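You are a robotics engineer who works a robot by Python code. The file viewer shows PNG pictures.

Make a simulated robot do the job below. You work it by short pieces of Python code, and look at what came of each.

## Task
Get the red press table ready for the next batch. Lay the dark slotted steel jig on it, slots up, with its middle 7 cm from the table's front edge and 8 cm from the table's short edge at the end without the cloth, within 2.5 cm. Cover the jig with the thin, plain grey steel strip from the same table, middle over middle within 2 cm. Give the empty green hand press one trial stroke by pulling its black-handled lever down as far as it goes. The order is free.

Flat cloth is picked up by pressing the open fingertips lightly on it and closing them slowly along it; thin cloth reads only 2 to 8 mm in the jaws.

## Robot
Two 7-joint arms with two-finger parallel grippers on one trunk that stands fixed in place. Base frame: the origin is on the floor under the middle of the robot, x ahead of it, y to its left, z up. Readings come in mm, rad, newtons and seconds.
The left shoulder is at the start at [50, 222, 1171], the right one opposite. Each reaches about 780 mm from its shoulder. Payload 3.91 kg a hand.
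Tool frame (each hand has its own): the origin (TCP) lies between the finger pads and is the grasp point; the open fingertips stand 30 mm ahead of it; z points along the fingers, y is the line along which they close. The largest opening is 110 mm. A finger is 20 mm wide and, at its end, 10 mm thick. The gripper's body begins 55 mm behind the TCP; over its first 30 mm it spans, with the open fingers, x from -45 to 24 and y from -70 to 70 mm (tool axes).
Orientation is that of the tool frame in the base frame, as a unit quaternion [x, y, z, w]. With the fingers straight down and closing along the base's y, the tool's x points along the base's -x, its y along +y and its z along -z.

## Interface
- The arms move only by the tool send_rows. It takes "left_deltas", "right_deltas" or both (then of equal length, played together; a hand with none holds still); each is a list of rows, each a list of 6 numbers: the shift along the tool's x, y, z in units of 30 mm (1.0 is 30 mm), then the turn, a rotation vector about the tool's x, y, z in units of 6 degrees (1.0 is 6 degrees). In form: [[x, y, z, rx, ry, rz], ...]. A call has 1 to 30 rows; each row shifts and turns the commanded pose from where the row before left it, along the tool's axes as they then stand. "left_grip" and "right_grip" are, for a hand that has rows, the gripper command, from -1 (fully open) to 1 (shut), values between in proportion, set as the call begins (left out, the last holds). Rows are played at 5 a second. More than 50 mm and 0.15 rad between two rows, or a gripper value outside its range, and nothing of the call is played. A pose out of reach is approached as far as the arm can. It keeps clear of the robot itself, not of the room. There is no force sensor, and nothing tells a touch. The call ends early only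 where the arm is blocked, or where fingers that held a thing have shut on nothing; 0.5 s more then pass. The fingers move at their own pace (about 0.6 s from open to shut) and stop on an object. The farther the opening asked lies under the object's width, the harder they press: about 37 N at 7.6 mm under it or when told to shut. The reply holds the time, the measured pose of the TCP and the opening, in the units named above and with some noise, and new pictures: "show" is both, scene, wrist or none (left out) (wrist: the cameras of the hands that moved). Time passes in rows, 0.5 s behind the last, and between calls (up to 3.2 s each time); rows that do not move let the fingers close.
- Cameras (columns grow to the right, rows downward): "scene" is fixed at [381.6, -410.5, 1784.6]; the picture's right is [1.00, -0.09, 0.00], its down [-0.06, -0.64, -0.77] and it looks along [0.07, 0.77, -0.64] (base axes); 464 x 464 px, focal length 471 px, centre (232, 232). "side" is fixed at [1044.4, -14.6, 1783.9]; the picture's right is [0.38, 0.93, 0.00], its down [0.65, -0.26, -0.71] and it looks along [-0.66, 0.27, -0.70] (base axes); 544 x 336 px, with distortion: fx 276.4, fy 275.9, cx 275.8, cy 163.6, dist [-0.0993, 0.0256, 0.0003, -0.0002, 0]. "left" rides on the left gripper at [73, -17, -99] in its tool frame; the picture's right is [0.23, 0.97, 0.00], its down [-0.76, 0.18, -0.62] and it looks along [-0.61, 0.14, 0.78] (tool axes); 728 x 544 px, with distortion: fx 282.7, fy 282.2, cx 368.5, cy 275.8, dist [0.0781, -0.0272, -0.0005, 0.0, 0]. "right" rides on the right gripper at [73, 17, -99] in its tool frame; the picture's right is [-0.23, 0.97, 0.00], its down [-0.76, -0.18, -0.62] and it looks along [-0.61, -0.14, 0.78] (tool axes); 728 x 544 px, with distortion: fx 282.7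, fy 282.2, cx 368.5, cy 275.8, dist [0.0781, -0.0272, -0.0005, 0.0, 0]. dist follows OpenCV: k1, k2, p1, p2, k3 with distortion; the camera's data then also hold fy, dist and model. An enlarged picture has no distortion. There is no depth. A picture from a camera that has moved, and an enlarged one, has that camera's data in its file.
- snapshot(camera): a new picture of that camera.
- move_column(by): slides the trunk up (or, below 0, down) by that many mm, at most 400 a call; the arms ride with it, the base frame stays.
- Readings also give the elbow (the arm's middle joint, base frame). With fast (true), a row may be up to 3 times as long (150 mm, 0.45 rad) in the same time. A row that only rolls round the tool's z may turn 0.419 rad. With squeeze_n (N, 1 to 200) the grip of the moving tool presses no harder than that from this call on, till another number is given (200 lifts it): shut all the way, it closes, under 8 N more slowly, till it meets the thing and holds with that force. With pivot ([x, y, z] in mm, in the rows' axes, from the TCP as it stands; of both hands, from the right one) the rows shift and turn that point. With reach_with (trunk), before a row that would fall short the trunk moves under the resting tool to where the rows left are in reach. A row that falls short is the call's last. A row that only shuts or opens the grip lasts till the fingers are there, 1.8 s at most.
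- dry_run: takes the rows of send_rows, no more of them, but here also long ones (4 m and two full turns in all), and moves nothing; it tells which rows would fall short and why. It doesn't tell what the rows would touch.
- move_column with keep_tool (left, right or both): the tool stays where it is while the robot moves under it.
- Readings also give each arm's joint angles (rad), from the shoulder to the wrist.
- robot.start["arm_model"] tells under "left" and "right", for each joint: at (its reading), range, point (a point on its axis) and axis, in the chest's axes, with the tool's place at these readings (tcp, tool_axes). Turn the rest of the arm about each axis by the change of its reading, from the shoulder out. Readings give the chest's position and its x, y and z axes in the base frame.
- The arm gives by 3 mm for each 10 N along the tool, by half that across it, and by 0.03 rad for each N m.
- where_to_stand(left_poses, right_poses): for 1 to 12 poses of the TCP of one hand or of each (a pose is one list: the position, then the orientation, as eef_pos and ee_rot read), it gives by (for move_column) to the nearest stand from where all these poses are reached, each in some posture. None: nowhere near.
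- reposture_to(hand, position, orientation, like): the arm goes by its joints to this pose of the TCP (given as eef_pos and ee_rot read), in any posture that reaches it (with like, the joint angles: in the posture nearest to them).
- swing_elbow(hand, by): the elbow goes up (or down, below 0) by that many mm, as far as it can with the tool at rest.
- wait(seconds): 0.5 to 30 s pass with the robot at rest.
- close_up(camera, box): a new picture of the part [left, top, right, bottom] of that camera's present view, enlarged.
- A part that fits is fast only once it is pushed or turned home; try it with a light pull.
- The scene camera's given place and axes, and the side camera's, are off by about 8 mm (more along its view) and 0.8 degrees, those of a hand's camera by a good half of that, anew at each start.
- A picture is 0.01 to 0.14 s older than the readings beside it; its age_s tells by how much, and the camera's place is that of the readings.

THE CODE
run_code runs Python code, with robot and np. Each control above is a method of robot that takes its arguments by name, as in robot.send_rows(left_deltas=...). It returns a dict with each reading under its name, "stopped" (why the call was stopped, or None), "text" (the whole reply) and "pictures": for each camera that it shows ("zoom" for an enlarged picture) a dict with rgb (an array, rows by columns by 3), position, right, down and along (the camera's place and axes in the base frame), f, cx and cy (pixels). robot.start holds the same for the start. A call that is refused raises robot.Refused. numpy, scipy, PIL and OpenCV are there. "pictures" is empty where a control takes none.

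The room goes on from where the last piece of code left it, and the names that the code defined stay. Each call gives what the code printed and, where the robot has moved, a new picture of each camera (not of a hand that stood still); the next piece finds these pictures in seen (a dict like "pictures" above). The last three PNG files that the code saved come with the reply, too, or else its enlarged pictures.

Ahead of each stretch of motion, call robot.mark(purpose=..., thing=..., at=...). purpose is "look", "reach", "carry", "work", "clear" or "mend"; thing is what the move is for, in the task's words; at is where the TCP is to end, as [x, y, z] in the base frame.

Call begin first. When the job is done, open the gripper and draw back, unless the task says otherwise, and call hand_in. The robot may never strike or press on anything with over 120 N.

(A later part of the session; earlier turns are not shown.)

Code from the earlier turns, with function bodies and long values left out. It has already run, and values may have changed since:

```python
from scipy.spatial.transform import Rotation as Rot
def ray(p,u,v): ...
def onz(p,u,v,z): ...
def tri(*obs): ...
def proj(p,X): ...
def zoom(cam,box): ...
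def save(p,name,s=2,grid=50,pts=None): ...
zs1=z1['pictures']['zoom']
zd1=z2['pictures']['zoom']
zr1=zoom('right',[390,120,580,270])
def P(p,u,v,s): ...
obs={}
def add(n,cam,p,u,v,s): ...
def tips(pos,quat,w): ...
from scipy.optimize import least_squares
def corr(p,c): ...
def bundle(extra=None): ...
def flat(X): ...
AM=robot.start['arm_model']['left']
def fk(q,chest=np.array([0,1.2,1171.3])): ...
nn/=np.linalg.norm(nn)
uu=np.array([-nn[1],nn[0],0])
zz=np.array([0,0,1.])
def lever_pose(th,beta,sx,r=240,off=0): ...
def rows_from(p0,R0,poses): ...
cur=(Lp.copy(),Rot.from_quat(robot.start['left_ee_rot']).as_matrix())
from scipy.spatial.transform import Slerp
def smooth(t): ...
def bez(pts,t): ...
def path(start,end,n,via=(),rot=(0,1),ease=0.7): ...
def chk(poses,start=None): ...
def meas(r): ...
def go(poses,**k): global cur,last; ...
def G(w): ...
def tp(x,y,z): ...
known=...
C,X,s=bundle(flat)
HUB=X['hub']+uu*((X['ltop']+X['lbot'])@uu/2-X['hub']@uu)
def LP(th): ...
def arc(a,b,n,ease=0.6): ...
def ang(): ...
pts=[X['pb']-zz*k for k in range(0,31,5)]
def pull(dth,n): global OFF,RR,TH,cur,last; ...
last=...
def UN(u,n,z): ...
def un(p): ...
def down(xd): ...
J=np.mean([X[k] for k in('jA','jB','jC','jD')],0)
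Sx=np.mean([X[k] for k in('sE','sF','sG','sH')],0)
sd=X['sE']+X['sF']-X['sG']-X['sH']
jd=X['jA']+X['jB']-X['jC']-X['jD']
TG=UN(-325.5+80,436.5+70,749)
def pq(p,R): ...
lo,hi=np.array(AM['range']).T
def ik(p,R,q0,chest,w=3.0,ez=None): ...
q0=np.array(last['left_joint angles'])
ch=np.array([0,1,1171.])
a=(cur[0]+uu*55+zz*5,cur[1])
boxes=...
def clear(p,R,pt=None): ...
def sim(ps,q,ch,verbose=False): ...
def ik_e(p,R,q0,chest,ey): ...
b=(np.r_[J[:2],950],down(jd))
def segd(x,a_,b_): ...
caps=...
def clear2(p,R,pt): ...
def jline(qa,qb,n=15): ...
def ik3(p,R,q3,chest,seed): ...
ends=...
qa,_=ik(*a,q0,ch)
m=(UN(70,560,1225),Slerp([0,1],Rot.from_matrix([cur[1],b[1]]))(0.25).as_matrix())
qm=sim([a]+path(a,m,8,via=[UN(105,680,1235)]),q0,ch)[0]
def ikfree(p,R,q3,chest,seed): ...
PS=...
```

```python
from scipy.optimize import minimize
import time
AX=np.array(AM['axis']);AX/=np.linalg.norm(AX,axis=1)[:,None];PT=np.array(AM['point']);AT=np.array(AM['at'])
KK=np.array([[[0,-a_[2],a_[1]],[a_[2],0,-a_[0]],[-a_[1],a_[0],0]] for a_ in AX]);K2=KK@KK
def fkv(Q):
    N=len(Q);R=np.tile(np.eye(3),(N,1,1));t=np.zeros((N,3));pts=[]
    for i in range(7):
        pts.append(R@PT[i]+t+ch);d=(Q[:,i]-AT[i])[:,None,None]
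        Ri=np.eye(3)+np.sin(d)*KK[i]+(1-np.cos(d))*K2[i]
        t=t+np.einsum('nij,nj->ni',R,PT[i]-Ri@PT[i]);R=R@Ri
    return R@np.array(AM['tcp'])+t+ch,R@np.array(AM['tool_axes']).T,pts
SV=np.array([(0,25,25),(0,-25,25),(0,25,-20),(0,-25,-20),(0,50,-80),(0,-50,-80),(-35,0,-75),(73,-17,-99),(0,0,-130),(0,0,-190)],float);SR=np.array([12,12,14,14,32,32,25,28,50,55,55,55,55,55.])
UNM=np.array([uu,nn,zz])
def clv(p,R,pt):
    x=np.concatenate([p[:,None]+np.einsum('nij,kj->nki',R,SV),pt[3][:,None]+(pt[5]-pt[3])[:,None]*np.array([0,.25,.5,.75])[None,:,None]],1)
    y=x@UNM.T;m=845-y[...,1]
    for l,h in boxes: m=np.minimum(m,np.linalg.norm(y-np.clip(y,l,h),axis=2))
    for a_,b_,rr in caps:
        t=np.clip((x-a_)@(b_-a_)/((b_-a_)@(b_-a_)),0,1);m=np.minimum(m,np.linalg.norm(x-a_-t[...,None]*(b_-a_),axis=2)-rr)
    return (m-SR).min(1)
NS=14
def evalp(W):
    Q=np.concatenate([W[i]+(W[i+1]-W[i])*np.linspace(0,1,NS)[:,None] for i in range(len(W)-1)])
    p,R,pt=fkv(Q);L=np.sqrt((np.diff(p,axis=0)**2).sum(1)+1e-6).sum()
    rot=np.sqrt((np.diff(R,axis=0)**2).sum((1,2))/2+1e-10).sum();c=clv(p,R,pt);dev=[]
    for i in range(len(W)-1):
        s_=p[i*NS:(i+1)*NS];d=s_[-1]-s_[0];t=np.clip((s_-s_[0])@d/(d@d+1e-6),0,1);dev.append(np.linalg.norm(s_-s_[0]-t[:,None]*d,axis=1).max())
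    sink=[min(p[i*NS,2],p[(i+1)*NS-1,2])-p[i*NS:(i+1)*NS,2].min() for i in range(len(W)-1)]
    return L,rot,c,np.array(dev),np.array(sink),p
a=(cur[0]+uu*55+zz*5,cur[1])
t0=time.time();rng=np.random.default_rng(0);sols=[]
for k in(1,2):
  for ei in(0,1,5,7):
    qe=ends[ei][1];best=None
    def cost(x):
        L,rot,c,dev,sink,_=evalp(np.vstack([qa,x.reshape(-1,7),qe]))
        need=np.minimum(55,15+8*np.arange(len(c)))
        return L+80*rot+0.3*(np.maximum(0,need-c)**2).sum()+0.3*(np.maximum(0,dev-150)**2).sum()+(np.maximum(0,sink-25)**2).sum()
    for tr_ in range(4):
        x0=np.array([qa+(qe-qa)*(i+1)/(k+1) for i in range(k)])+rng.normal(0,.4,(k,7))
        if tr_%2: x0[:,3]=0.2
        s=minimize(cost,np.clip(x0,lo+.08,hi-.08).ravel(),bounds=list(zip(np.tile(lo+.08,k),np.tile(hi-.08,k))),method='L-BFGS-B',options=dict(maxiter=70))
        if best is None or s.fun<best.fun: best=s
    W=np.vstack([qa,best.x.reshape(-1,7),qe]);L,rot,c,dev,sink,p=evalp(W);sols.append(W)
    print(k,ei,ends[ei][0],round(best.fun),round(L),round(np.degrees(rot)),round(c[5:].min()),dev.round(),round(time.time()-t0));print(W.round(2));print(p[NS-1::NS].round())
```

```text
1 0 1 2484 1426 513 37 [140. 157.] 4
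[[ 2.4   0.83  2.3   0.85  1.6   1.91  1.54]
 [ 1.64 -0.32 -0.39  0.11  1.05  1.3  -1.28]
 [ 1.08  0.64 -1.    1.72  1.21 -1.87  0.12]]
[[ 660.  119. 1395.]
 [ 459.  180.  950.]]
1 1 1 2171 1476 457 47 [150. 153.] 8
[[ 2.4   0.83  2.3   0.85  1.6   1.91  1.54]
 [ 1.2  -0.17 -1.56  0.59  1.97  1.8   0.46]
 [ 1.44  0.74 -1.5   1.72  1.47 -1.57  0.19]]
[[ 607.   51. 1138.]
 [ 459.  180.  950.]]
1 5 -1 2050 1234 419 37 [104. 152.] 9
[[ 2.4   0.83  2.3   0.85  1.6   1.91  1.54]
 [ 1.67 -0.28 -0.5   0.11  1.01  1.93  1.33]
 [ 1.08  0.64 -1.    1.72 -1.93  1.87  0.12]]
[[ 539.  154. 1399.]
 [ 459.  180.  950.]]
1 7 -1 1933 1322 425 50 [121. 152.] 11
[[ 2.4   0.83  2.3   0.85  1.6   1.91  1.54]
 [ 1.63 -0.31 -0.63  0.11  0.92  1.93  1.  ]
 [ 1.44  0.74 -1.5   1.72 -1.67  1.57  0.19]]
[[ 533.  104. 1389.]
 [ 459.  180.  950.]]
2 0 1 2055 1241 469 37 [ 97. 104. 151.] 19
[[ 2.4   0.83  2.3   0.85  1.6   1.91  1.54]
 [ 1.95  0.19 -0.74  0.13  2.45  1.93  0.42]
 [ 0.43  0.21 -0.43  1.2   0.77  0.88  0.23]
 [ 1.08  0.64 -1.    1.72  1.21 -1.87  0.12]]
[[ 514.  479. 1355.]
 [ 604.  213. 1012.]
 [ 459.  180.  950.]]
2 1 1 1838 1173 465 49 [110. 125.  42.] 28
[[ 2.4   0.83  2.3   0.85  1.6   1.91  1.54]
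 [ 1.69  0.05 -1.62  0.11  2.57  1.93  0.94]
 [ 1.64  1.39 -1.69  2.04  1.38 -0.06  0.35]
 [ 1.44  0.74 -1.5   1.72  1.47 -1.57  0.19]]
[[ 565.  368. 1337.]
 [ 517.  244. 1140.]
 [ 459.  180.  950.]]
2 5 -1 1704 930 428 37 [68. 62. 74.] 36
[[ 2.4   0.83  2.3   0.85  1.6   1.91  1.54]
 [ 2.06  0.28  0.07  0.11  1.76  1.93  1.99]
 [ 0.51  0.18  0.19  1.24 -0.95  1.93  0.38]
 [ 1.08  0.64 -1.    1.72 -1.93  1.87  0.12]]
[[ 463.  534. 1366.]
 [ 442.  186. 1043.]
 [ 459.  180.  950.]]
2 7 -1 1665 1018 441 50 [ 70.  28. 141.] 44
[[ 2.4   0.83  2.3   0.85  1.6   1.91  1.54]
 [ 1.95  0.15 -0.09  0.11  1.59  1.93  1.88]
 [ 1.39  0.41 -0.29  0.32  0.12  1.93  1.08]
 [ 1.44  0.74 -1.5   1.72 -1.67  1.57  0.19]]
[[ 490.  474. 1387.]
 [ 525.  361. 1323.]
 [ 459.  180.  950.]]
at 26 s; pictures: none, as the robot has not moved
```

```python
def lean(xd,deg):
    R=down(xd);return R@Rot.from_rotvec([0,-np.radians(deg),0]).as_matrix()
print(lean(uu,20)[:,2]@uu)
for dz in(69,0,-40):
  for tl_ in(0,15,25,35,45):
    out=[]
    for P_,h in((J,0),(J,40),(TG,0),(TG,40)):
        R=lean(uu,tl_);p=np.r_[P_[:2],724+h]-R[:,2]*27
        q,e=ikfree(p,R,2.56,ch+[0,0,dz],np.array([1.7,-.3,2.5,1.2,.9,1,1.7]));out.append(q[1])
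    print(dz,tl_,np.round(out,2),q.round(2))
for tl_ in(25,35,45):
  for r0 in(0.3,0.6):
    R=lean(uu,tl_);b=(np.r_[J[:2],724]-R[:,2]*100,R);g=(np.r_[J[:2],724]-R[:,2]*27,R)
    ps=[a]+path(a,b,22,via=[UN(130,440,1280),UN(40,400,950)],rot=(r0,1),ease=0.4)+[g,(g[0]+zz*20+nn*10,R),(np.r_[TG[:2],724]-R[:,2]*27,R),(TG+zz*40,down(uu)),(TG+zz*8,down(uu))]
    print(tl_,r0,sim(ps,q0,ch));chk(ps)
```

```text
-0.34202014332566866
69 0 [-0.44 -0.5  -0.25 -0.32] [ 1.43 -0.32  2.56  0.88  0.85  0.74  2.06]
69 15 [-0.42 -0.47 -0.27 -0.32] [ 1.49 -0.32  2.56  1.14  1.52  0.64  1.4 ]
69 25 [-0.38 -0.43 -0.25 -0.3 ] [ 1.47 -0.3   2.56  1.23  1.91  0.72  1.01]
69 35 [-0.32 -0.37 -0.21 -0.26] [ 1.43 -0.26  2.56  1.27  2.17  0.87  0.75]
69 45 [-0.26 -0.3  -0.16 -0.21] [ 1.37 -0.21  2.56  1.26  2.33  1.04  0.6 ]
0 0 [-0.54 -0.58 -0.36 -0.4 ] [ 1.65 -0.4   2.56  1.11  0.94  0.79  1.95]
0 15 [-0.51 -0.55 -0.36 -0.39] [ 1.69 -0.39  2.56  1.34  1.52  0.72  1.38]
0 25 [-0.46 -0.5  -0.33 -0.37] [ 1.68 -0.37  2.56  1.44  1.86  0.8   1.03]
0 35 [-0.4  -0.44 -0.29 -0.32] [ 1.64 -0.32  2.56  1.49  2.11  0.94  0.78]
0 45 [-0.33 -0.37 -0.23 -0.27] [ 1.58 -0.27  2.56  1.5   2.28  1.11  0.61]
-40 0 [-0.58 -0.62 -0.4  -0.43] [ 1.76 -0.43  2.56  1.21  0.95  0.84  1.92]
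-40 15 [-0.55 -0.59 -0.39 -0.43] [ 1.8  -0.43  2.56  1.43  1.48  0.77  1.39]
-40 25 [-0.5  -0.54 -0.37 -0.4 ] [ 1.79 -0.4   2.56  1.53  1.81  0.84  1.06]
-40 35 [-0.44 -0.47 -0.32 -0.35] [ 1.75 -0.35  2.56  1.59  2.06  0.97  0.81]
-40 45 [-0.37 -0.4  -0.27 -0.3 ] [ 1.69 -0.3   2.56  1.61  2.23  1.14  0.64]
25 0.3 (array([ 1.539, -0.373,  2.535,  1.012,  0.935,  0.77 ,  1.984]), 12, np.float64(14.9), np.float64(-0.4), array([ 331.,  125., 1146.]))
rows 28 max mm 72.99999999999997 max rad 0.43633231299858233
left hand would fall short: row 22, 23, 24, 25 (row 22: joint 2, 3 at its end (1 is at the shoulder); short by 11.0 mm and 0.035 rad; another posture of the arm reaches the last pose; with reach_with the robot looks for a place from which the rows are in reach)
25 0.6 (array([ 2.967,  2.566,  2.566,  2.042,  0.077, -1.23 , -0.015]), 12, np.float64(252.3), np.float64(0.49), array([ 22., 376., 916.]))
rows 28 max mm 72.99999999999997 max rad 0.43633231299858233
left hand would fall short: row 19, 20, 21, 22, 23, 24, 25, 26, 27, 28 (row 19: joint 1, 3 at its end (1 is at the shoulder); short by 18.0 mm and 0.087 rad; another posture of the arm reaches the last pose; with reach_with the robot looks for a place from which the rows are in reach)
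35 0.3 (array([ 1.538, -0.374,  2.535,  1.012,  0.935,  0.77 ,  1.984]), 7, np.float64(0.2), np.float64(-0.4), array([ 331.,  125., 1146.]))
rows 28 max mm 73.00000000000004 max rad 0.6108652381980153
every row is in reach
35 0.6 (array([ 2.967,  2.566,  2.566,  2.042,  0.077, -1.23 , -0.015]), 7, np.float64(252.3), np.float64(0.49), array([ 22., 376., 916.]))
rows 28 max mm 73.00000000000004 max rad 0.6108652381980153
left hand would fall short: row 20, 21, 22, 23, 24, 25, 26, 27, 28 (row 20: joint 1, 3 at its end (1 is at the shoulder); short by 25.0 mm and 0.122 rad; another posture of the arm reaches the last pose; with reach_with the robot looks for a place from which the rows are in reach)
45 0.3 (array([ 1.538, -0.374,  2.534,  1.012,  0.936,  0.77 ,  1.983]), -4, np.float64(0.2), np.float64(-0.4), array([ 331.,  125., 1146.]))
rows 28 max mm 72.99999999999999 max rad 0.7853981633974484
every row is in reach
45 0.6 (array([ 2.967,  2.463,  2.566,  2.013, -2.862,  1.111,  3.002]), -4, np.float64(261.3), np.float64(0.49), array([ 25., 402., 933.]))
rows 28 max mm 72.99999999999999 max rad 0.7853981633974484
left hand would fall short: row 20, 21, 22, 23, 24, 25, 26, 27, 28 (row 20: joint 1, 3 at its end (1 is at the shoulder); short by 6.0 mm and 0.017 rad; another posture of the arm reaches the last pose; with reach_with the robot looks for a place from which the rows are in reach)
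at 26 s; pictures: scene, side
```

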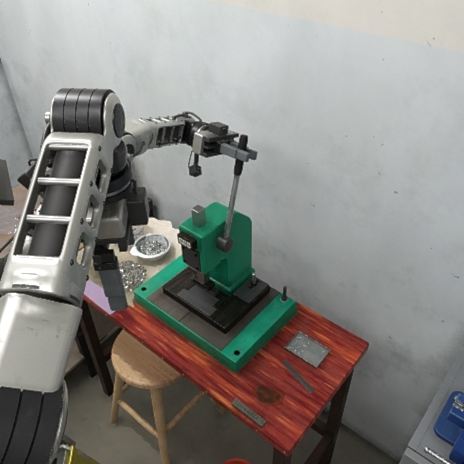

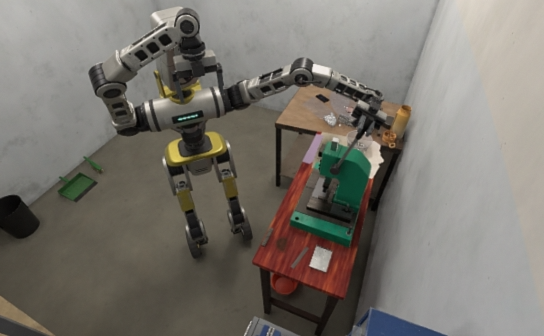

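```python
sc=corr(zs1,C['scene']);sdc=corr(zd1,C['side']);rc=corr(zr1,C['right'])
print('base corner top',un(tri(P(sc,94,320,2),P(sdc,452,113,2),P(rc,574,156,1.5))[0]),'bottom',un(tri(P(sc,94,385,2),P(sdc,449,147,2),P(rc,537,131,1.5))[0]))
p,R=cur
cube=[p+R@(np.array([73,-17,-99])+np.array(v)) for v in[(0,0,0),(25,0,0),(-25,0,0),(0,25,0),(0,-25,0),(0,0,25),(0,0,-25)]]
z=zoom('scene',[170,110,255,195]);save(corr(z,C['scene']),'a.png',2,pts=cube)
boxes[3]=([-112,520,716],[295,795,767]);boxes.append(([-40,555,760],[220,780,805]))
TL=37
R=lean(jd,TL);b=(np.r_[J[:2],726]-R[:,2]*100,R);g=(np.r_[J[:2],726]-R[:,2]*29,R)
Rt=Rot.from_euler('z',8,degrees=True).as_matrix()@R
for via in ([UN(130,440,1280),UN(40,400,950)],[UN(120,470,1270),UN(20,420,1000)],[UN(110,480,1260),UN(0,430,1020)]):
 for r0 in(0.15,0.3):
  ps=[a]+path(a,b,24,via=via,rot=(r0,1),ease=0.4)+[g,(g[0]+zz*15+nn*10,R),(np.r_[TG[:2],726]-Rt[:,2]*29,Rt)]
  print(r0,sim(ps,q0,ch));chk(ps)
```

```text
base corner top [-103.573  518.177  765.159] bottom [-104.829  517.352  720.171]
0.15 (array([ 1.528, -0.329,  2.562,  1.451,  2.318,  0.9  ,  0.747]), 22, np.float64(0.0), np.float64(-0.38), array([ 334.,  137., 1142.]))
rows 28 max mm 71.00000000000004 max rad 0.13962634015954636
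every row is in reach
0.3 (array([ 1.528, -0.329,  2.562,  1.451,  2.318,  0.9  ,  0.747]), 22, np.float64(0.1), np.float64(-0.38), array([ 334.,  137., 1142.]))
rows 28 max mm 71.00000000000004 max rad 0.13962634015954636
every row is in reach
0.15 (array([ 1.528, -0.329,  2.562,  1.451,  2.318,  0.9  ,  0.747]), 16, np.float64(0.0), np.float64(-0.38), array([ 334.,  137., 1142.]))
rows 28 max mm 71.00000000000004 max rad 0.13962634015954636
every row is in reach
0.3 (array([ 1.528, -0.329,  2.562,  1.451,  2.318,  0.9  ,  0.747]), 13, np.float64(0.0), np.float64(-0.38), array([ 334.,  137., 1142.]))
rows 28 max mm 71.00000000000004 max rad 0.13962634015954636
every row is in reach
0.15 (array([ 1.528, -0.329,  2.562,  1.451,  2.318,  0.9  ,  0.747]), 11, np.float64(0.0), np.float64(-0.38), array([ 334.,  137., 1142.]))
rows 28 max mm 71.00000000000004 max rad 0.13962634015954636
every row is in reach
0.3 (array([ 1.528, -0.329,  2.562,  1.451,  2.318,  0.9  ,  0.747]), 9, np.float64(0.0), np.float64(-0.38), array([ 334.,  137., 1142.]))
rows 28 max mm 71.00000000000004 max rad 0.13962634015954636
every row is in reach
at 26 s; pictures: scene, side, a.png
```

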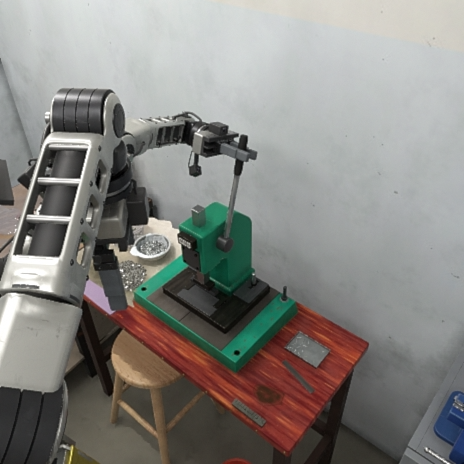

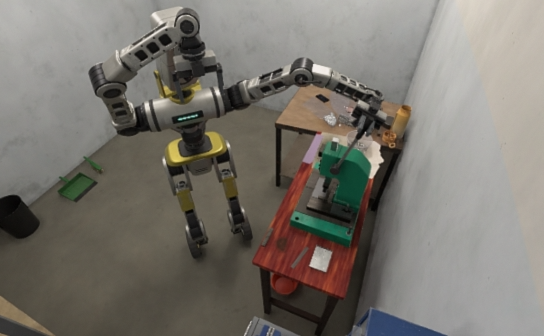

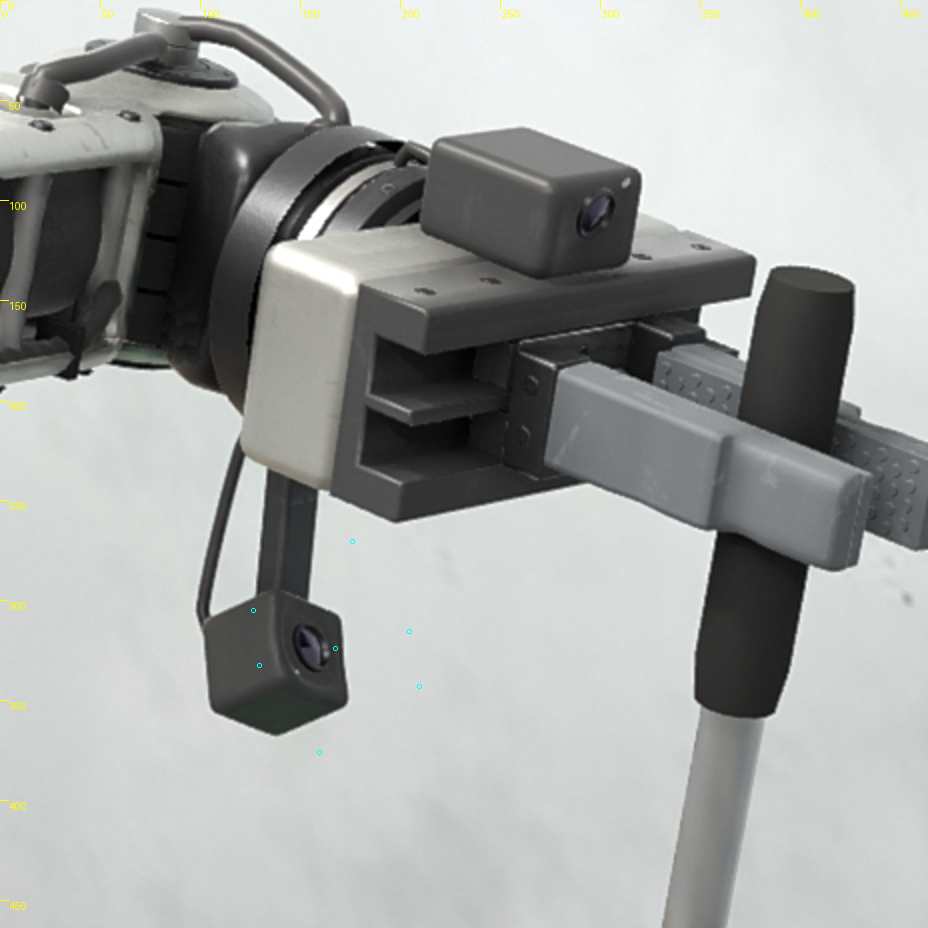

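```python
a=(cur[0]+uu*48,cur[1])
ps=path(cur,a,2,ease=0)+path(a,b,26,via=[UN(150,690,1235),UN(110,380,1300),UN(20,370,930)],rot=(0.15,1),ease=0.3)
sim(ps,q0,ch,True);chk(ps+[g])
print([round(clear2(p,R,np.tile(p+R@[0,0,-190],(7,1)))) for p,R in ps])
```

```text
[  58.  718. 1227.] [2.39 0.76 2.33 0.93 1.62 1.86 1.49] 0.0 elb [ 201.  440. 1311.] wr [ 328.  685. 1227.] 62
[  82.  718. 1227.] [2.39 0.82 2.31 0.87 1.61 1.9  1.51] 0.0 elb [ 191.  450. 1303.] wr [ 311.  701. 1227.] 77
[  97.  705. 1230.] [2.46 0.81 2.24 0.94 1.58 1.93 1.48] 0.0 elb [ 183.  449. 1314.] wr [ 292.  702. 1230.] 85
[ 105.  685. 1233.] [2.53 0.76 2.16 1.07 1.56 1.96 1.42] 0.0 elb [ 175.  441. 1332.] wr [ 272.  695. 1233.] 90
[ 110.  662. 1234.] [2.6  0.71 2.09 1.2  1.53 1.99 1.34] 0.0 elb [ 170.  431. 1349.] wr [ 252.  682. 1234.] 95
[ 113.  637. 1233.] [2.66 0.66 2.04 1.34 1.49 2.01 1.26] 0.0 elb [ 163.  419. 1365.] wr [ 233.  666. 1233.] 96
[ 113.  612. 1229.] [2.71 0.6  1.99 1.47 1.42 2.01 1.17] 0.0 elb [ 157.  406. 1381.] wr [ 216.  648. 1236.] 98
[ 111.  585. 1223.] [2.73 0.54 1.94 1.6  1.36 2.01 1.07] 0.0 elb [ 154.  391. 1394.] wr [ 200.  629. 1236.] 96
[ 107.  559. 1213.] [2.75 0.48 1.9  1.72 1.3  2.   0.97] 0.0 elb [ 154.  377. 1404.] wr [ 185.  607. 1233.] 94
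[ 101.  534. 1200.] [2.75 0.43 1.88 1.84 1.25 1.97 0.87] 0.0 elb [ 156.  364. 1412.] wr [ 173.  585. 1228.] 90
[  93.  510. 1184.] [2.75 0.38 1.87 1.95 1.2  1.94 0.76] 0.0 elb [ 159.  352. 1417.] wr [ 163.  563. 1219.] 85
[  84.  488. 1164.] [2.73 0.35 1.87 2.06 1.17 1.88 0.66] 0.0 elb [ 164.  344. 1419.] wr [ 156.  540. 1208.] 78
[  74.  469. 1142.] [2.71 0.33 1.88 2.15 1.15 1.81 0.56] 0.0 elb [ 171.  338. 1418.] wr [ 152.  518. 1194.] 65
[  62.  453. 1118.] [2.68 0.32 1.91 2.24 1.16 1.74 0.47] 0.0 elb [ 180.  335. 1415.] wr [ 151.  498. 1178.] 55
[  50.  440. 1092.] [2.63 0.32 1.97 2.3  1.19 1.66 0.37] 0.0 elb [ 191.  335. 1409.] wr [ 153.  478. 1161.] 50
[  37.  430. 1066.] [2.58 0.33 2.04 2.36 1.24 1.57 0.29] 0.0 elb [ 203.  337. 1400.] wr [ 158.  459. 1143.] 49
[  24.  422. 1039.] [2.53 0.34 2.12 2.39 1.32 1.48 0.21] 0.0 elb [ 217.  340. 1389.] wr [ 165.  441. 1124.] 53
[  10.  417. 1012.] [2.46 0.36 2.23 2.41 1.41 1.4  0.13] 0.0 elb [ 232.  342. 1375.] wr [ 174.  425. 1105.] 58
[ -5. 414. 985.] [2.39 0.36 2.34 2.42 1.52 1.33 0.06] 0.0 elb [ 247.  343. 1360.] wr [ 185.  409. 1086.] 61
[-19. 413. 959.] [2.31 0.36 2.45 2.4  1.63 1.26 0.01] 0.0 elb [ 263.  341. 1344.] wr [ 198.  395. 1068.] 62
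[-34. 414. 934.] [ 2.23  0.35  2.56  2.37  1.74  1.2  -0.03] 0.0 elb [ 278.  335. 1327.] wr [ 213.  381. 1050.] 63
[-49. 417. 910.] [2.03 0.11 2.57 2.33 1.92 1.38 0.03] 0.1 elb [ 321.  268. 1287.] wr [ 229.  368. 1033.] 65
[-65. 420. 888.] [ 1.92 -0.04  2.57  2.28  2.05  1.45  0.1 ] 0.0 elb [ 336.  222. 1256.] wr [ 246.  355. 1016.] 69
[-80. 425. 867.] [ 1.84 -0.15  2.57  2.21  2.15  1.44  0.18] 0.0 elb [ 340.  190. 1234.] wr [ 263.  344. 1002.] 75
[-95. 431. 849.] [ 1.79 -0.23  2.57  2.15  2.21  1.4   0.25] 0.0 elb [ 339.  167. 1218.] wr [281. 333. 988.] 71
[-110.  437.  832.] [ 1.75 -0.28  2.57  2.08  2.25  1.34  0.31] 0.0 elb [ 337.  152. 1206.] wr [300. 322. 976.] 63
[-125.  444.  818.] [ 1.72 -0.32  2.57  2.    2.27  1.28  0.37] 0.0 elb [ 336.  141. 1198.] wr [318. 313. 966.] 54
[-139.  451.  806.] [ 1.7  -0.34  2.57  1.93  2.28  1.21  0.42] 0.0 elb [ 334.  134. 1191.] wr [336. 304. 958.] 52
rows 29 max mm 71.00000000000004 max rad 0.050416468549560584
every row is in reach
[0, 8, 14, 22, 35, 51, 70, 89, 94, 90, 85, 78, 65, 55, 50, 49, 53, 58, 61, 62, 63, 65, 69, 75, 71, 63, 54, 52]
at 26 s; pictures: scene, side
```

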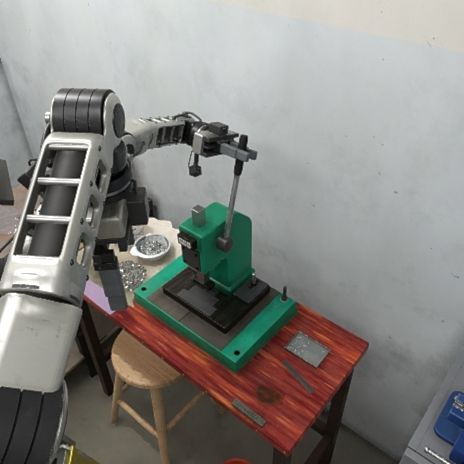

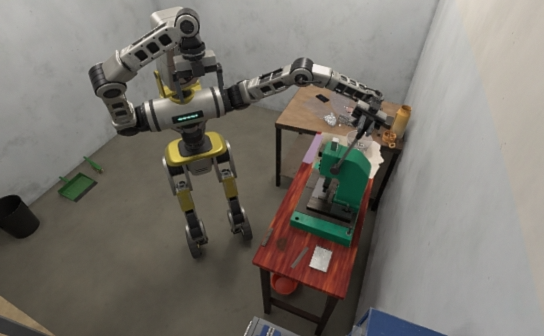

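```python
a=(cur[0]+uu*52,cur[1])
robot.mark(purpose='clear',thing='black-handled lever of the green hand press',at=a[0].tolist())
go([cur,cur]+path(cur,a,3,ease=0.4),left_grip=G(45))
zb=zoom('scene',[165,230,243,308]); save(corr(zb,C['scene']),'a.png',2,pts=pts)
```

```text
t 27.2 stopped None pos [ 443.3  569.9 1226.3] err(tool) [ 1.205 -0.279  0.336] rot err deg [ 0.068  0.224 -0.132] w 45.0 
  q [2.386, 0.826, 2.309, 0.853, 1.606, 1.902, 1.524] elbow [191.0, 452.3, 1300.9] chest [-0.1, 0.3, 1170.9]
at 27 s; pictures: scene, left, side, a.png
```

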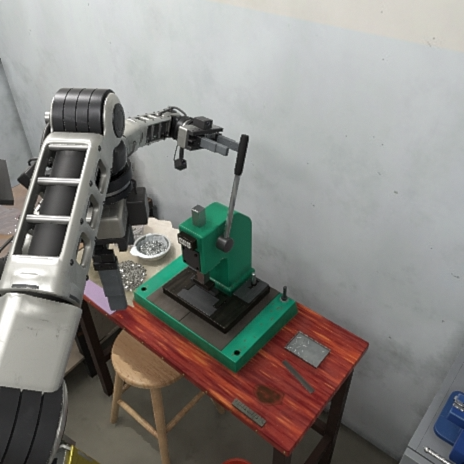

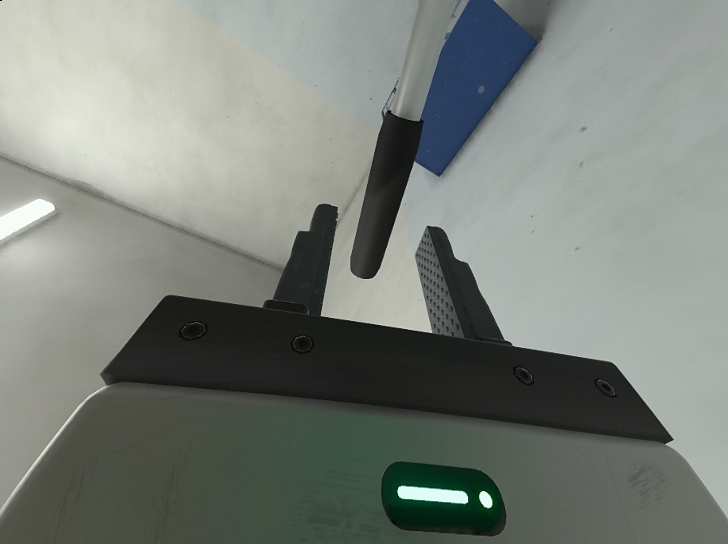

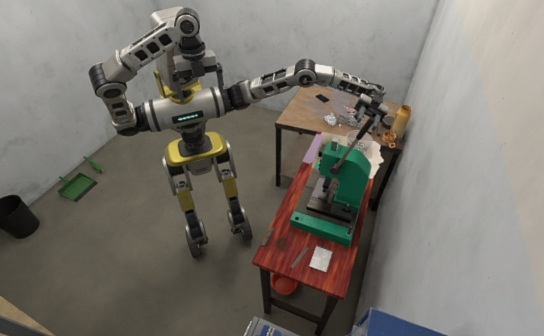

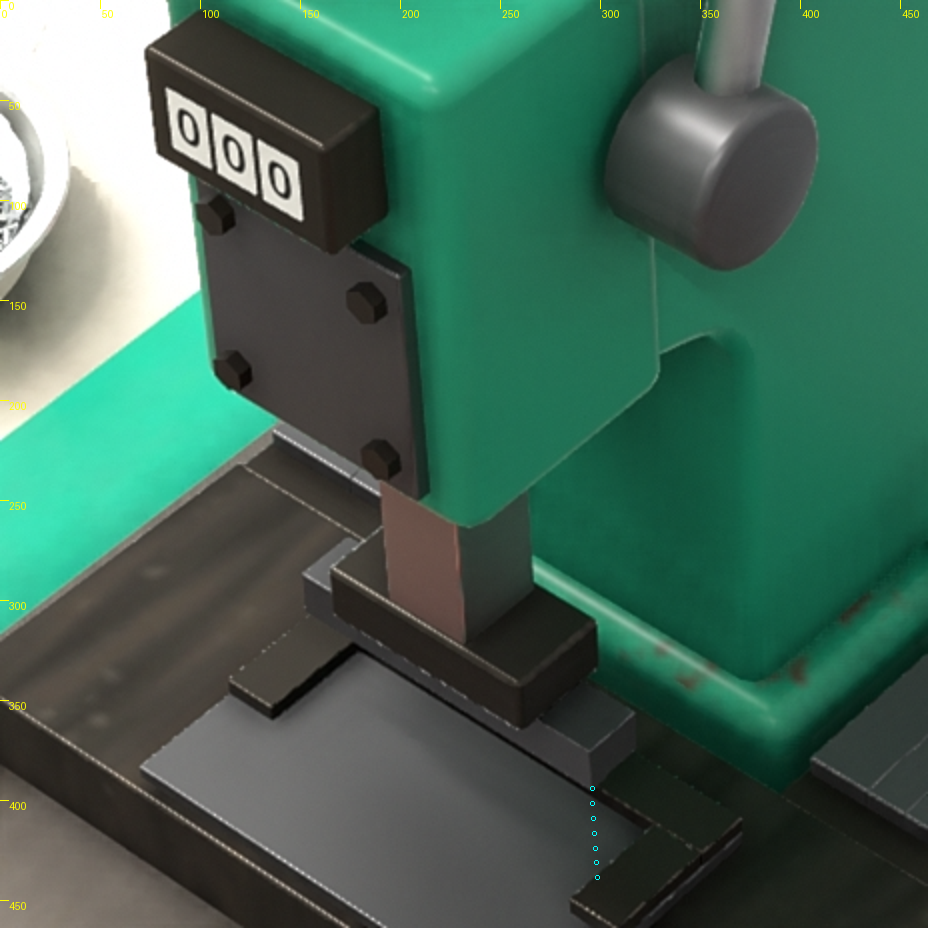

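```python
b=(np.r_[J[:2],726]-b[1][:,2]*85,b[1])
ps=path(cur,b,24,via=[UN(150,690,1235),UN(110,380,1300),UN(20,370,930)],rot=(0.15,1),ease=0.5)
chk(ps+[g])
robot.mark(purpose='reach',thing='dark slotted steel jig',at=g[0].tolist())
go(ps)
```

```text
rows 25 max mm 56.00000000000001 max rad 0.05936225077008488
every row is in reach
t 32.5 stopped None pos [424.  213.9 791.5] err(tool) [-0.598 -1.051  3.436] rot err deg [0.237 0.175 0.023] w 45.0 
  q [1.656, -0.358, 2.562, 1.876, 2.3, 1.187, 0.449] elbow [333.6, 124.4, 1179.4] chest [0.1, 0.1, 1171.0]
at 32 s; pictures: scene, left, side
```

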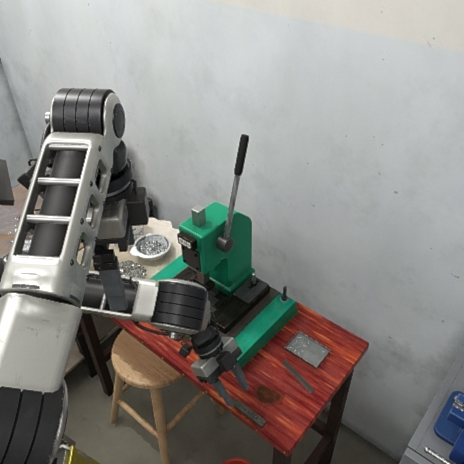

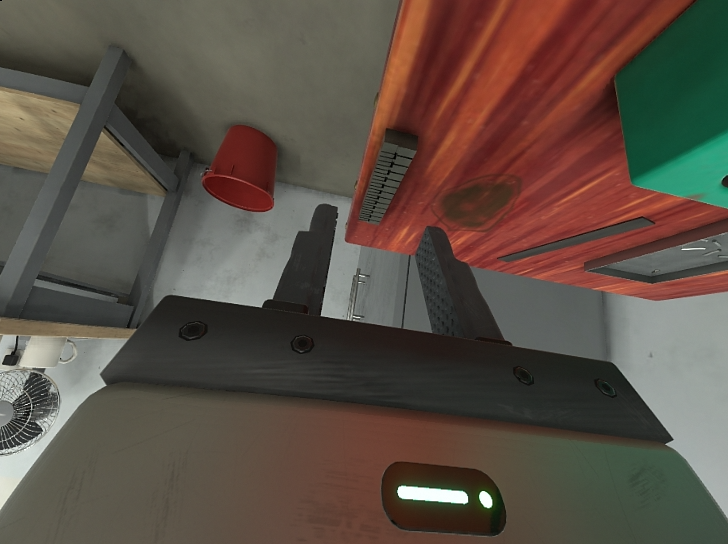

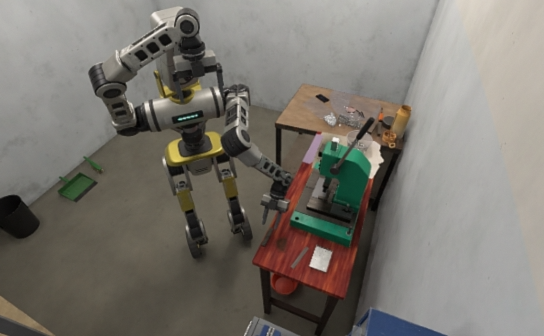

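```python
zl4=zoom('left',[295,110,475,255]); zl5=zoom('left',[480,190,700,290]); zs7=zoom('scene',[200,360,280,440]); zd6=zoom('side',[240,195,310,255])
print(zl4['position'],zl5['position'],seen['left']['position'])
p,R=meas(last);print(p+R@[73,-17,-99],cur[0]+cur[1]@[73,-17,-99])
ptsJ=[X[k] for k in('jA','jB','jC','jD','sE','sF','sG','sH','cF','t1','t3')]+[tp(x,y*23.6,29.5) for x in(-10,10) for y in(-1,1)]
save(corr(zl4,C['left']),'a.png',1.5,pts=ptsJ);save(corr(zl5,C['left']),'b.png',1.5,pts=ptsJ);save(corr(zs7,C['scene']),'c.png',2,pts=ptsJ)
```

```text
[328.  285.9 828. ] [328.  285.9 828. ] [328.  285.9 828. ]
[329.151 285.728 827.043] [327.747 288.008 829.016]
at 32 s; pictures: a.png, b.png, c.png
```

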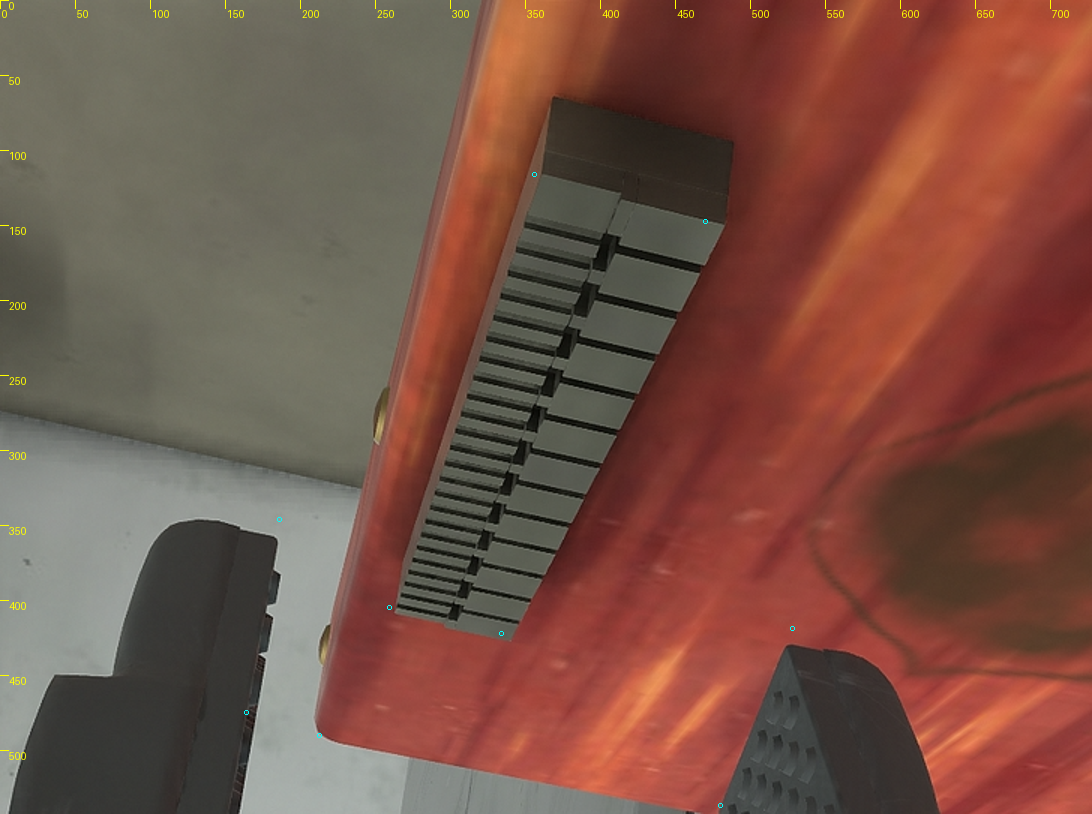

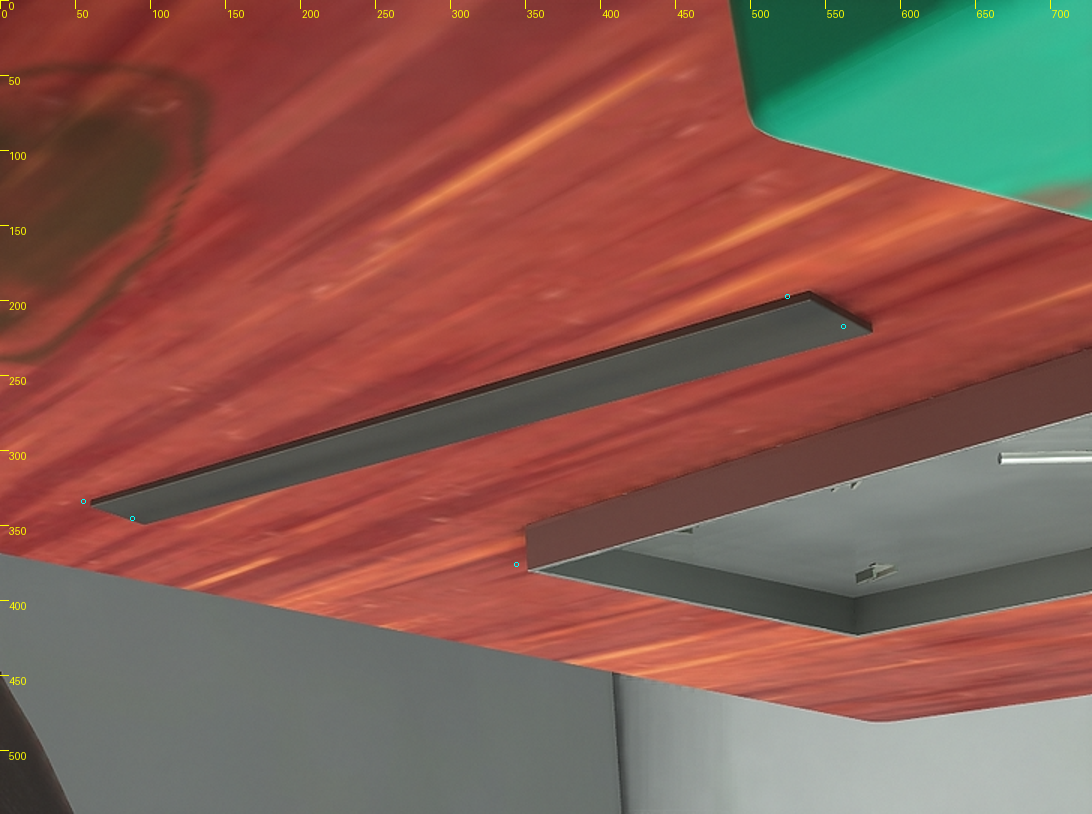

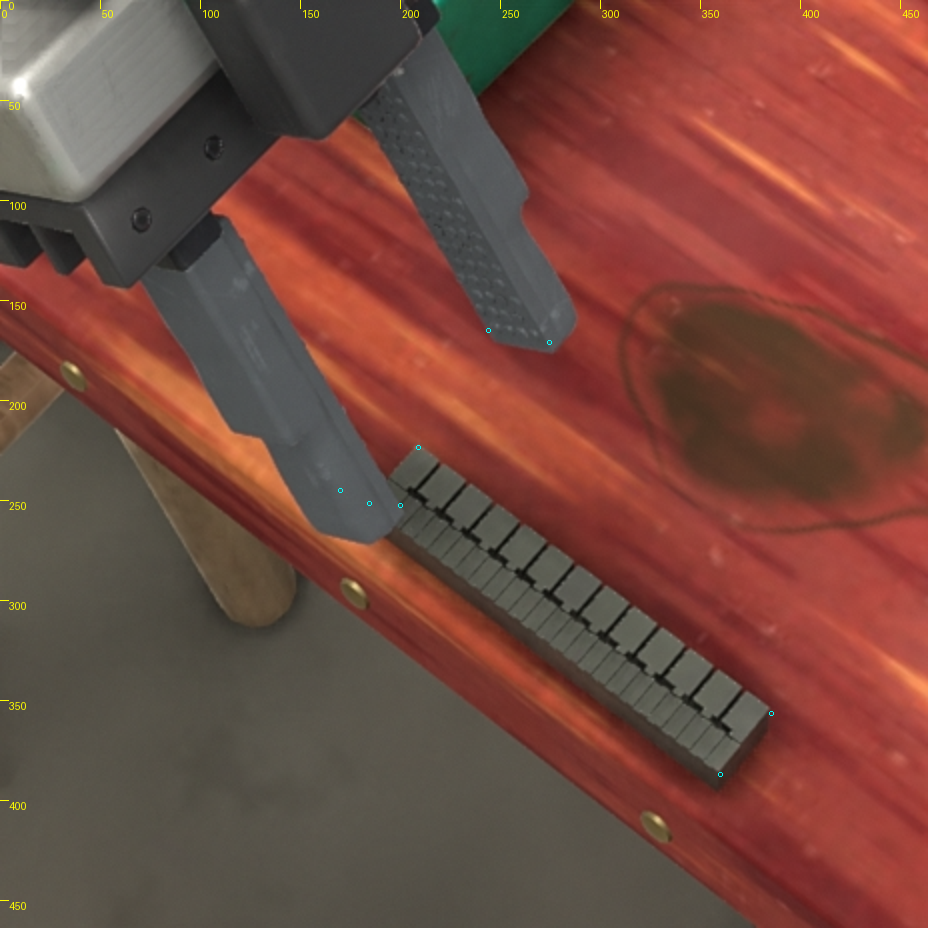

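```python
Bm=np.array([[0.2276,0.9738,0],[-0.7619,0.1781,-0.6228],[-0.6065,0.1417,0.7824]]).T;Bm=Rot.from_matrix(Bm).as_matrix()
def tool_of(pic):
    R=Rot.from_matrix(np.array([pic['right'],pic['down'],pic['along']]).T@Bm.T).as_matrix()
    return np.array(pic['position'])-R@[73,-17,-99],R
p,R=tool_of(zl4);print(p,meas(last)[0],cur[0])
for n,uv in {'jA':(724,224),'jB':(541,174),'jC':(395,611),'jD':(512,640)}.items(): add(n,'left',zl4,*uv,1.5)
for n,uv in {'sE':(872,331),'sF':(811,299),'sG':(91,505),'sH':(144,524),'t3':(528,571),'t4':(858,636)}.items(): add(n,'left',zl5,*uv,1.5)
for n,uv in {'jA':(418,446),'jC':(717,770),'jD':(770,710)}.items(): add(n,'scene',zs7,*uv,2)
for _ in range(2):
    known+=[('left',P(zl4,278,537,1.5),tp(10,-23.6,29.5)),('left',P(zl4,788,645,1.5),tp(10,23.6,29.5)),('scene',P(zs7,490,340,2),tp(10,23.6,29.5)),('scene',P(zs7,553,353,2),tp(-10,23.6,29.5))]
C,X,s=bundle(flat)
print(s.cost)
for c in C: print(c,C[c][:3],np.degrees(C[c][3:]))
for n in ('hub','cF','cB','jA','jB','jC','jD','sE','sF','sG','sH','t1','t3'): print(n,un(X[n]),tri(*[(corr(p_,C[c]),u,v) for c,p_,u,v in obs[n]])[1])
for c,(p_,u,v),K in known[:14]+known[-4:]: print(c,proj(corr(p_,C[c]),K)-[u,v])
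def below(pic,Xt,uv):
    hs=np.linspace(0,12,241);e=[np.linalg.norm(proj(pic,Xt-zz*h)-proj(pic,Xt)-np.array(uv)) for h in hs];return hs[np.argmin(e)]
print('jig h',below(corr(zl4,C['left']),X['jA'],np.array([733-724,142-224])/1.5),below(corr(zl4,C['left']),X['jB'],np.array([553-541,96-174])/1.5),'strip',below(corr(zl5,C['left']),X['sF'],np.array([-1,-8.5])/1.5),'tray',below(corr(zl5,C['left']),X['t3'],np.array([-2,-46])/1.5))
```

```text
[422.964 214.133 792.642] [424.  213.9 791.5] [422.949 216.445 793.884]
30.14209772702469
scene [ 1.596  3.062 16.215] [ 0.037 -0.885  0.502]
side [0.014 1.145 7.077] [-0.061 -0.031  0.107]
left [-5.014  0.001 -2.425] [-0.528 -0.123  0.27 ]
right [-0.082 -7.607  4.865] [ 0.072 -0.041  0.055]
hub [ 24.627 647.3   999.861] [1.4, 0.5, 1.3]
cF [-320.843  438.602  719.969] [0.6, 0.6, 0.3, 0.3]
cB [-321.638  819.997  719.898] [0.8, 0.8, 0.4]
jA [-150.497  460.249  729.254] [0.6, 0.4, 0.4, 0.2, 0.3, 0.2]
jB [-150.483  443.741  728.702] [0.3, 0.4, 0.6, 0.3, 0.7]
jC [-242.08   443.041  728.872] [0.3, 0.7, 0.3, 0.5, 0.1, 0.8]
jD [-242.568  459.919  729.242] [0.7, 0.6, 0.4, 0.3, 0.6, 0.1]
sE [-177.395  631.625  722.01 ] [0.4, 0.3, 0.5, 0.5, 0.3]
sF [-174.341  618.887  721.788] [0.2, 0.6, 0.3, 0.3, 0.1]
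sG [-282.512  590.758  721.877] [0.2, 0.1, 0.4, 0.2]
sH [-285.614  603.746  722.177] [0.4, 0.2, 0.4, 0.3]
t1 [-156.053  658.647  729.754] [0.3, 0.5, 0.4, 0.1]
t3 [-254.797  658.145  729.7  ] [0.4, 0.9, 0.4, 0.5, 0.5]
scene [ 0.489 -1.913]
scene [ 0.962 -2.048]
scene [-0.907  0.858]
side [-0.757 -0.947]
side [ 0.53  -0.351]
side [ 1.77  -0.397]
side [ 1.579 -0.119]
left [0.479 1.463]
left [0.084 1.252]
left [0.201 3.012]
side [-0.063  0.762]
side [-0.611  2.654]
scene [ 1.002 -0.077]
scene [ 1.766 -0.677]
left [-3.752 -2.653]
left [ 1.692 -2.505]
scene [ 0.504 -0.23 ]
scene [-0.574 -0.77 ]
jig h 8.75 8.25 strip 1.2000000000000002 tray 8.700000000000001
at 32 s; pictures: none, as the robot has not moved
```

```python
J=np.mean([X[k] for k in('jA','jB','jC','jD')],0);Sx=np.mean([X[k] for k in('sE','sF','sG','sH')],0)
sd=X['sE']+X['sF']-X['sG']-X['sH'];jd=X['jA']+X['jB']-X['jC']-X['jD']
ZT=720.5
R=lean(jd,TL);tipc=np.r_[J[:2],ZT+2.3+6]-uu*4
g=(tipc-R[:,2]*30,R)
ps=path(cur,g,6);chk(ps)
robot.mark(purpose='reach',thing='dark slotted steel jig',at=g[0].tolist())
go(ps)
zl6=zoom('left',[295,150,475,295]);zs8=zoom('scene',[210,370,288,448])
p,R=tool_of(zl6);print(un(p),un(cur[0]),un(tp(10,0,30)))
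ptsJ=[X[k] for k in('jA','jB','jC','jD')]+[tp(x,y*23.6,29.5) for x in(-10,10) for y in(-1,1)]+[np.r_[tp(10,23.6,29.5)[:2],ZT]]
save(corr(zl6,C['left']),'a.png',1.5,pts=ptsJ);save(corr(zs8,C['scene']),'b.png',2,pts=ptsJ)
```

```text
rows 6 max mm 11.659698773849557 max rad 0.00043144816119471846
every row is in reach
t 34.1 stopped None pos [447.4 193.3 752.3] err(tool) [0.544 0.266 0.165] rot err deg [ 0.377 -0.001  0.135] w 45.0 
  q [1.529, -0.374, 2.56, 1.682, 2.365, 1.098, 0.506] elbow [329.6, 123.2, 1147.7] chest [0.5, 1.0, 1174.0]
[-180.53   452.657  752.504] [-182.353  451.839  752.759] [-190.596  452.465  722.527]
at 34 s; pictures: scene, left, side, a.png, b.png
```

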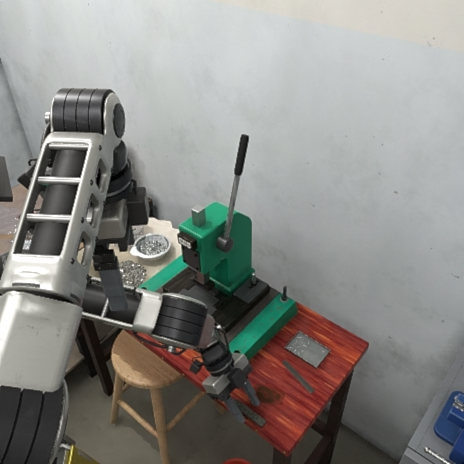

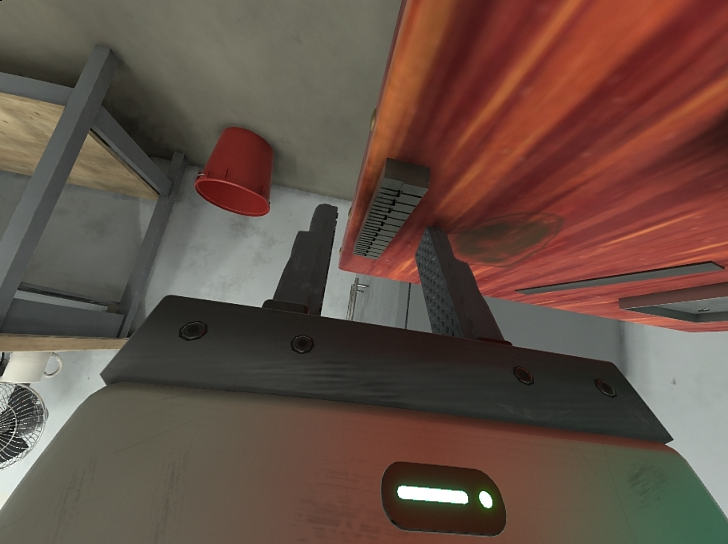

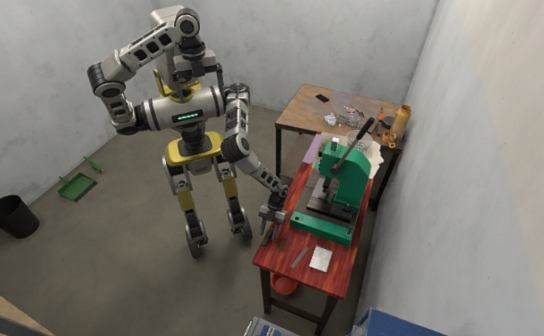

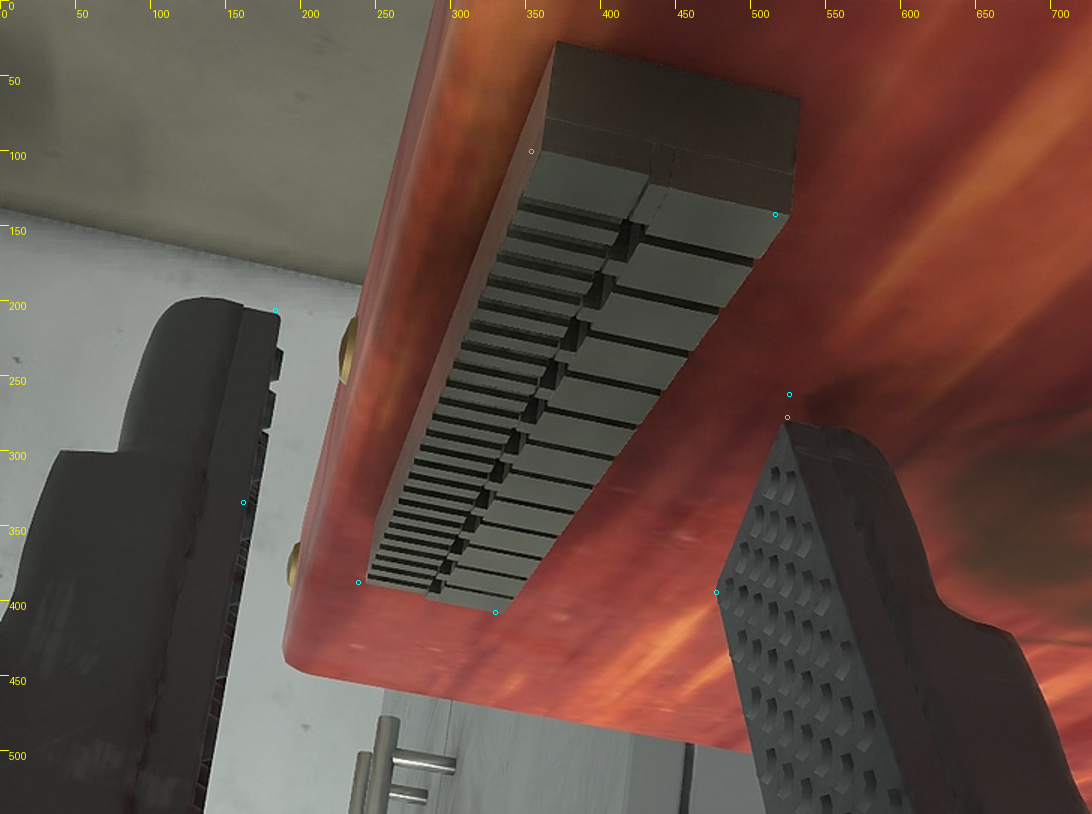

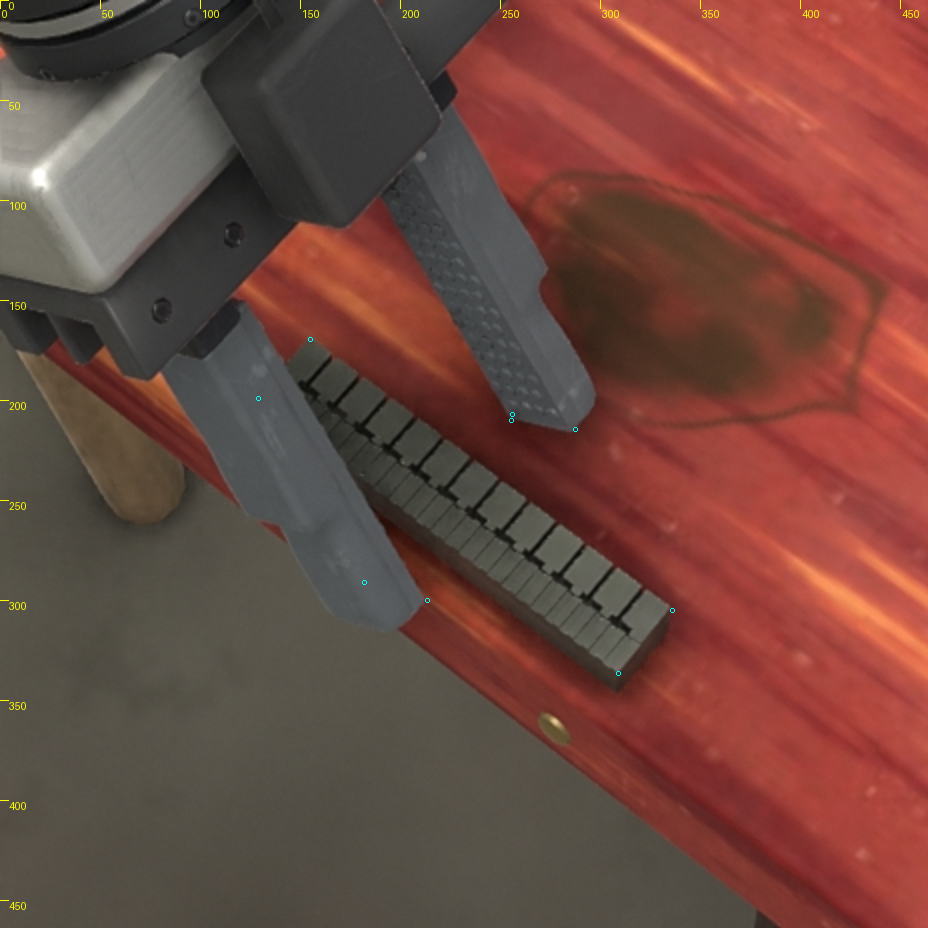

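```python
for n,uv in {'jA':(790,216),'jB':(541,150),'jC':(366,581),'jD':(504,613)}.items(): add(n,'left',zl6,*uv,1.5)
go([cur],left_grip=1)
TGJ=UN(-241,508,J[2])
e=(cur[0]+TGJ-J+zz*0.0,cur[1])
ps=path(cur,e,12,via=[cur[0]+zz*26+nn*3,e[0]+zz*30],ease=0.85);chk(ps)
ok=13<last['left_width']<19 and 'every row' in robot.dry_run(left_deltas=rows_from(*cur,ps))['text']
if ok:
    robot.mark(purpose='carry',thing='dark slotted steel jig',at=e[0].tolist())
    go(ps)
zl7=zoom('left',[295,150,475,295]);zs9=zoom('scene',[230,360,330,460])
save(zl7,'a.png',1.5);save(corr(zs9,C['scene']),'b.png',2,pts=[X[k]+TGJ-J for k in('jA','jB','jC','jD')])
```

```text
t 34.9 stopped None pos [447.3 193.3 752.4] err(tool) [0.54  0.195 0.042] rot err deg [ 0.377 -0.001  0.135] w 16.8 
  q [1.529, -0.374, 2.56, 1.684, 2.365, 1.098, 0.506] elbow [329.6, 123.2, 1147.7] chest [0.5, 1.0, 1174.0]
rows 12 max mm 10.748018962308347 max rad 0.0
every row is in reach
t 37.7 stopped None pos [518.6 204.  752. ] err(tool) [ 1.94   1.685 -0.511] rot err deg [0.305 0.175 0.113] w 16.8 
  q [1.492, -0.293, 2.505, 1.379, 2.199, 0.979, 0.745] elbow [335.6, 145.1, 1137.5] chest [0.3, 0.9, 1174.0]
at 38 s; pictures: scene, left, side, a.png, b.png
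```

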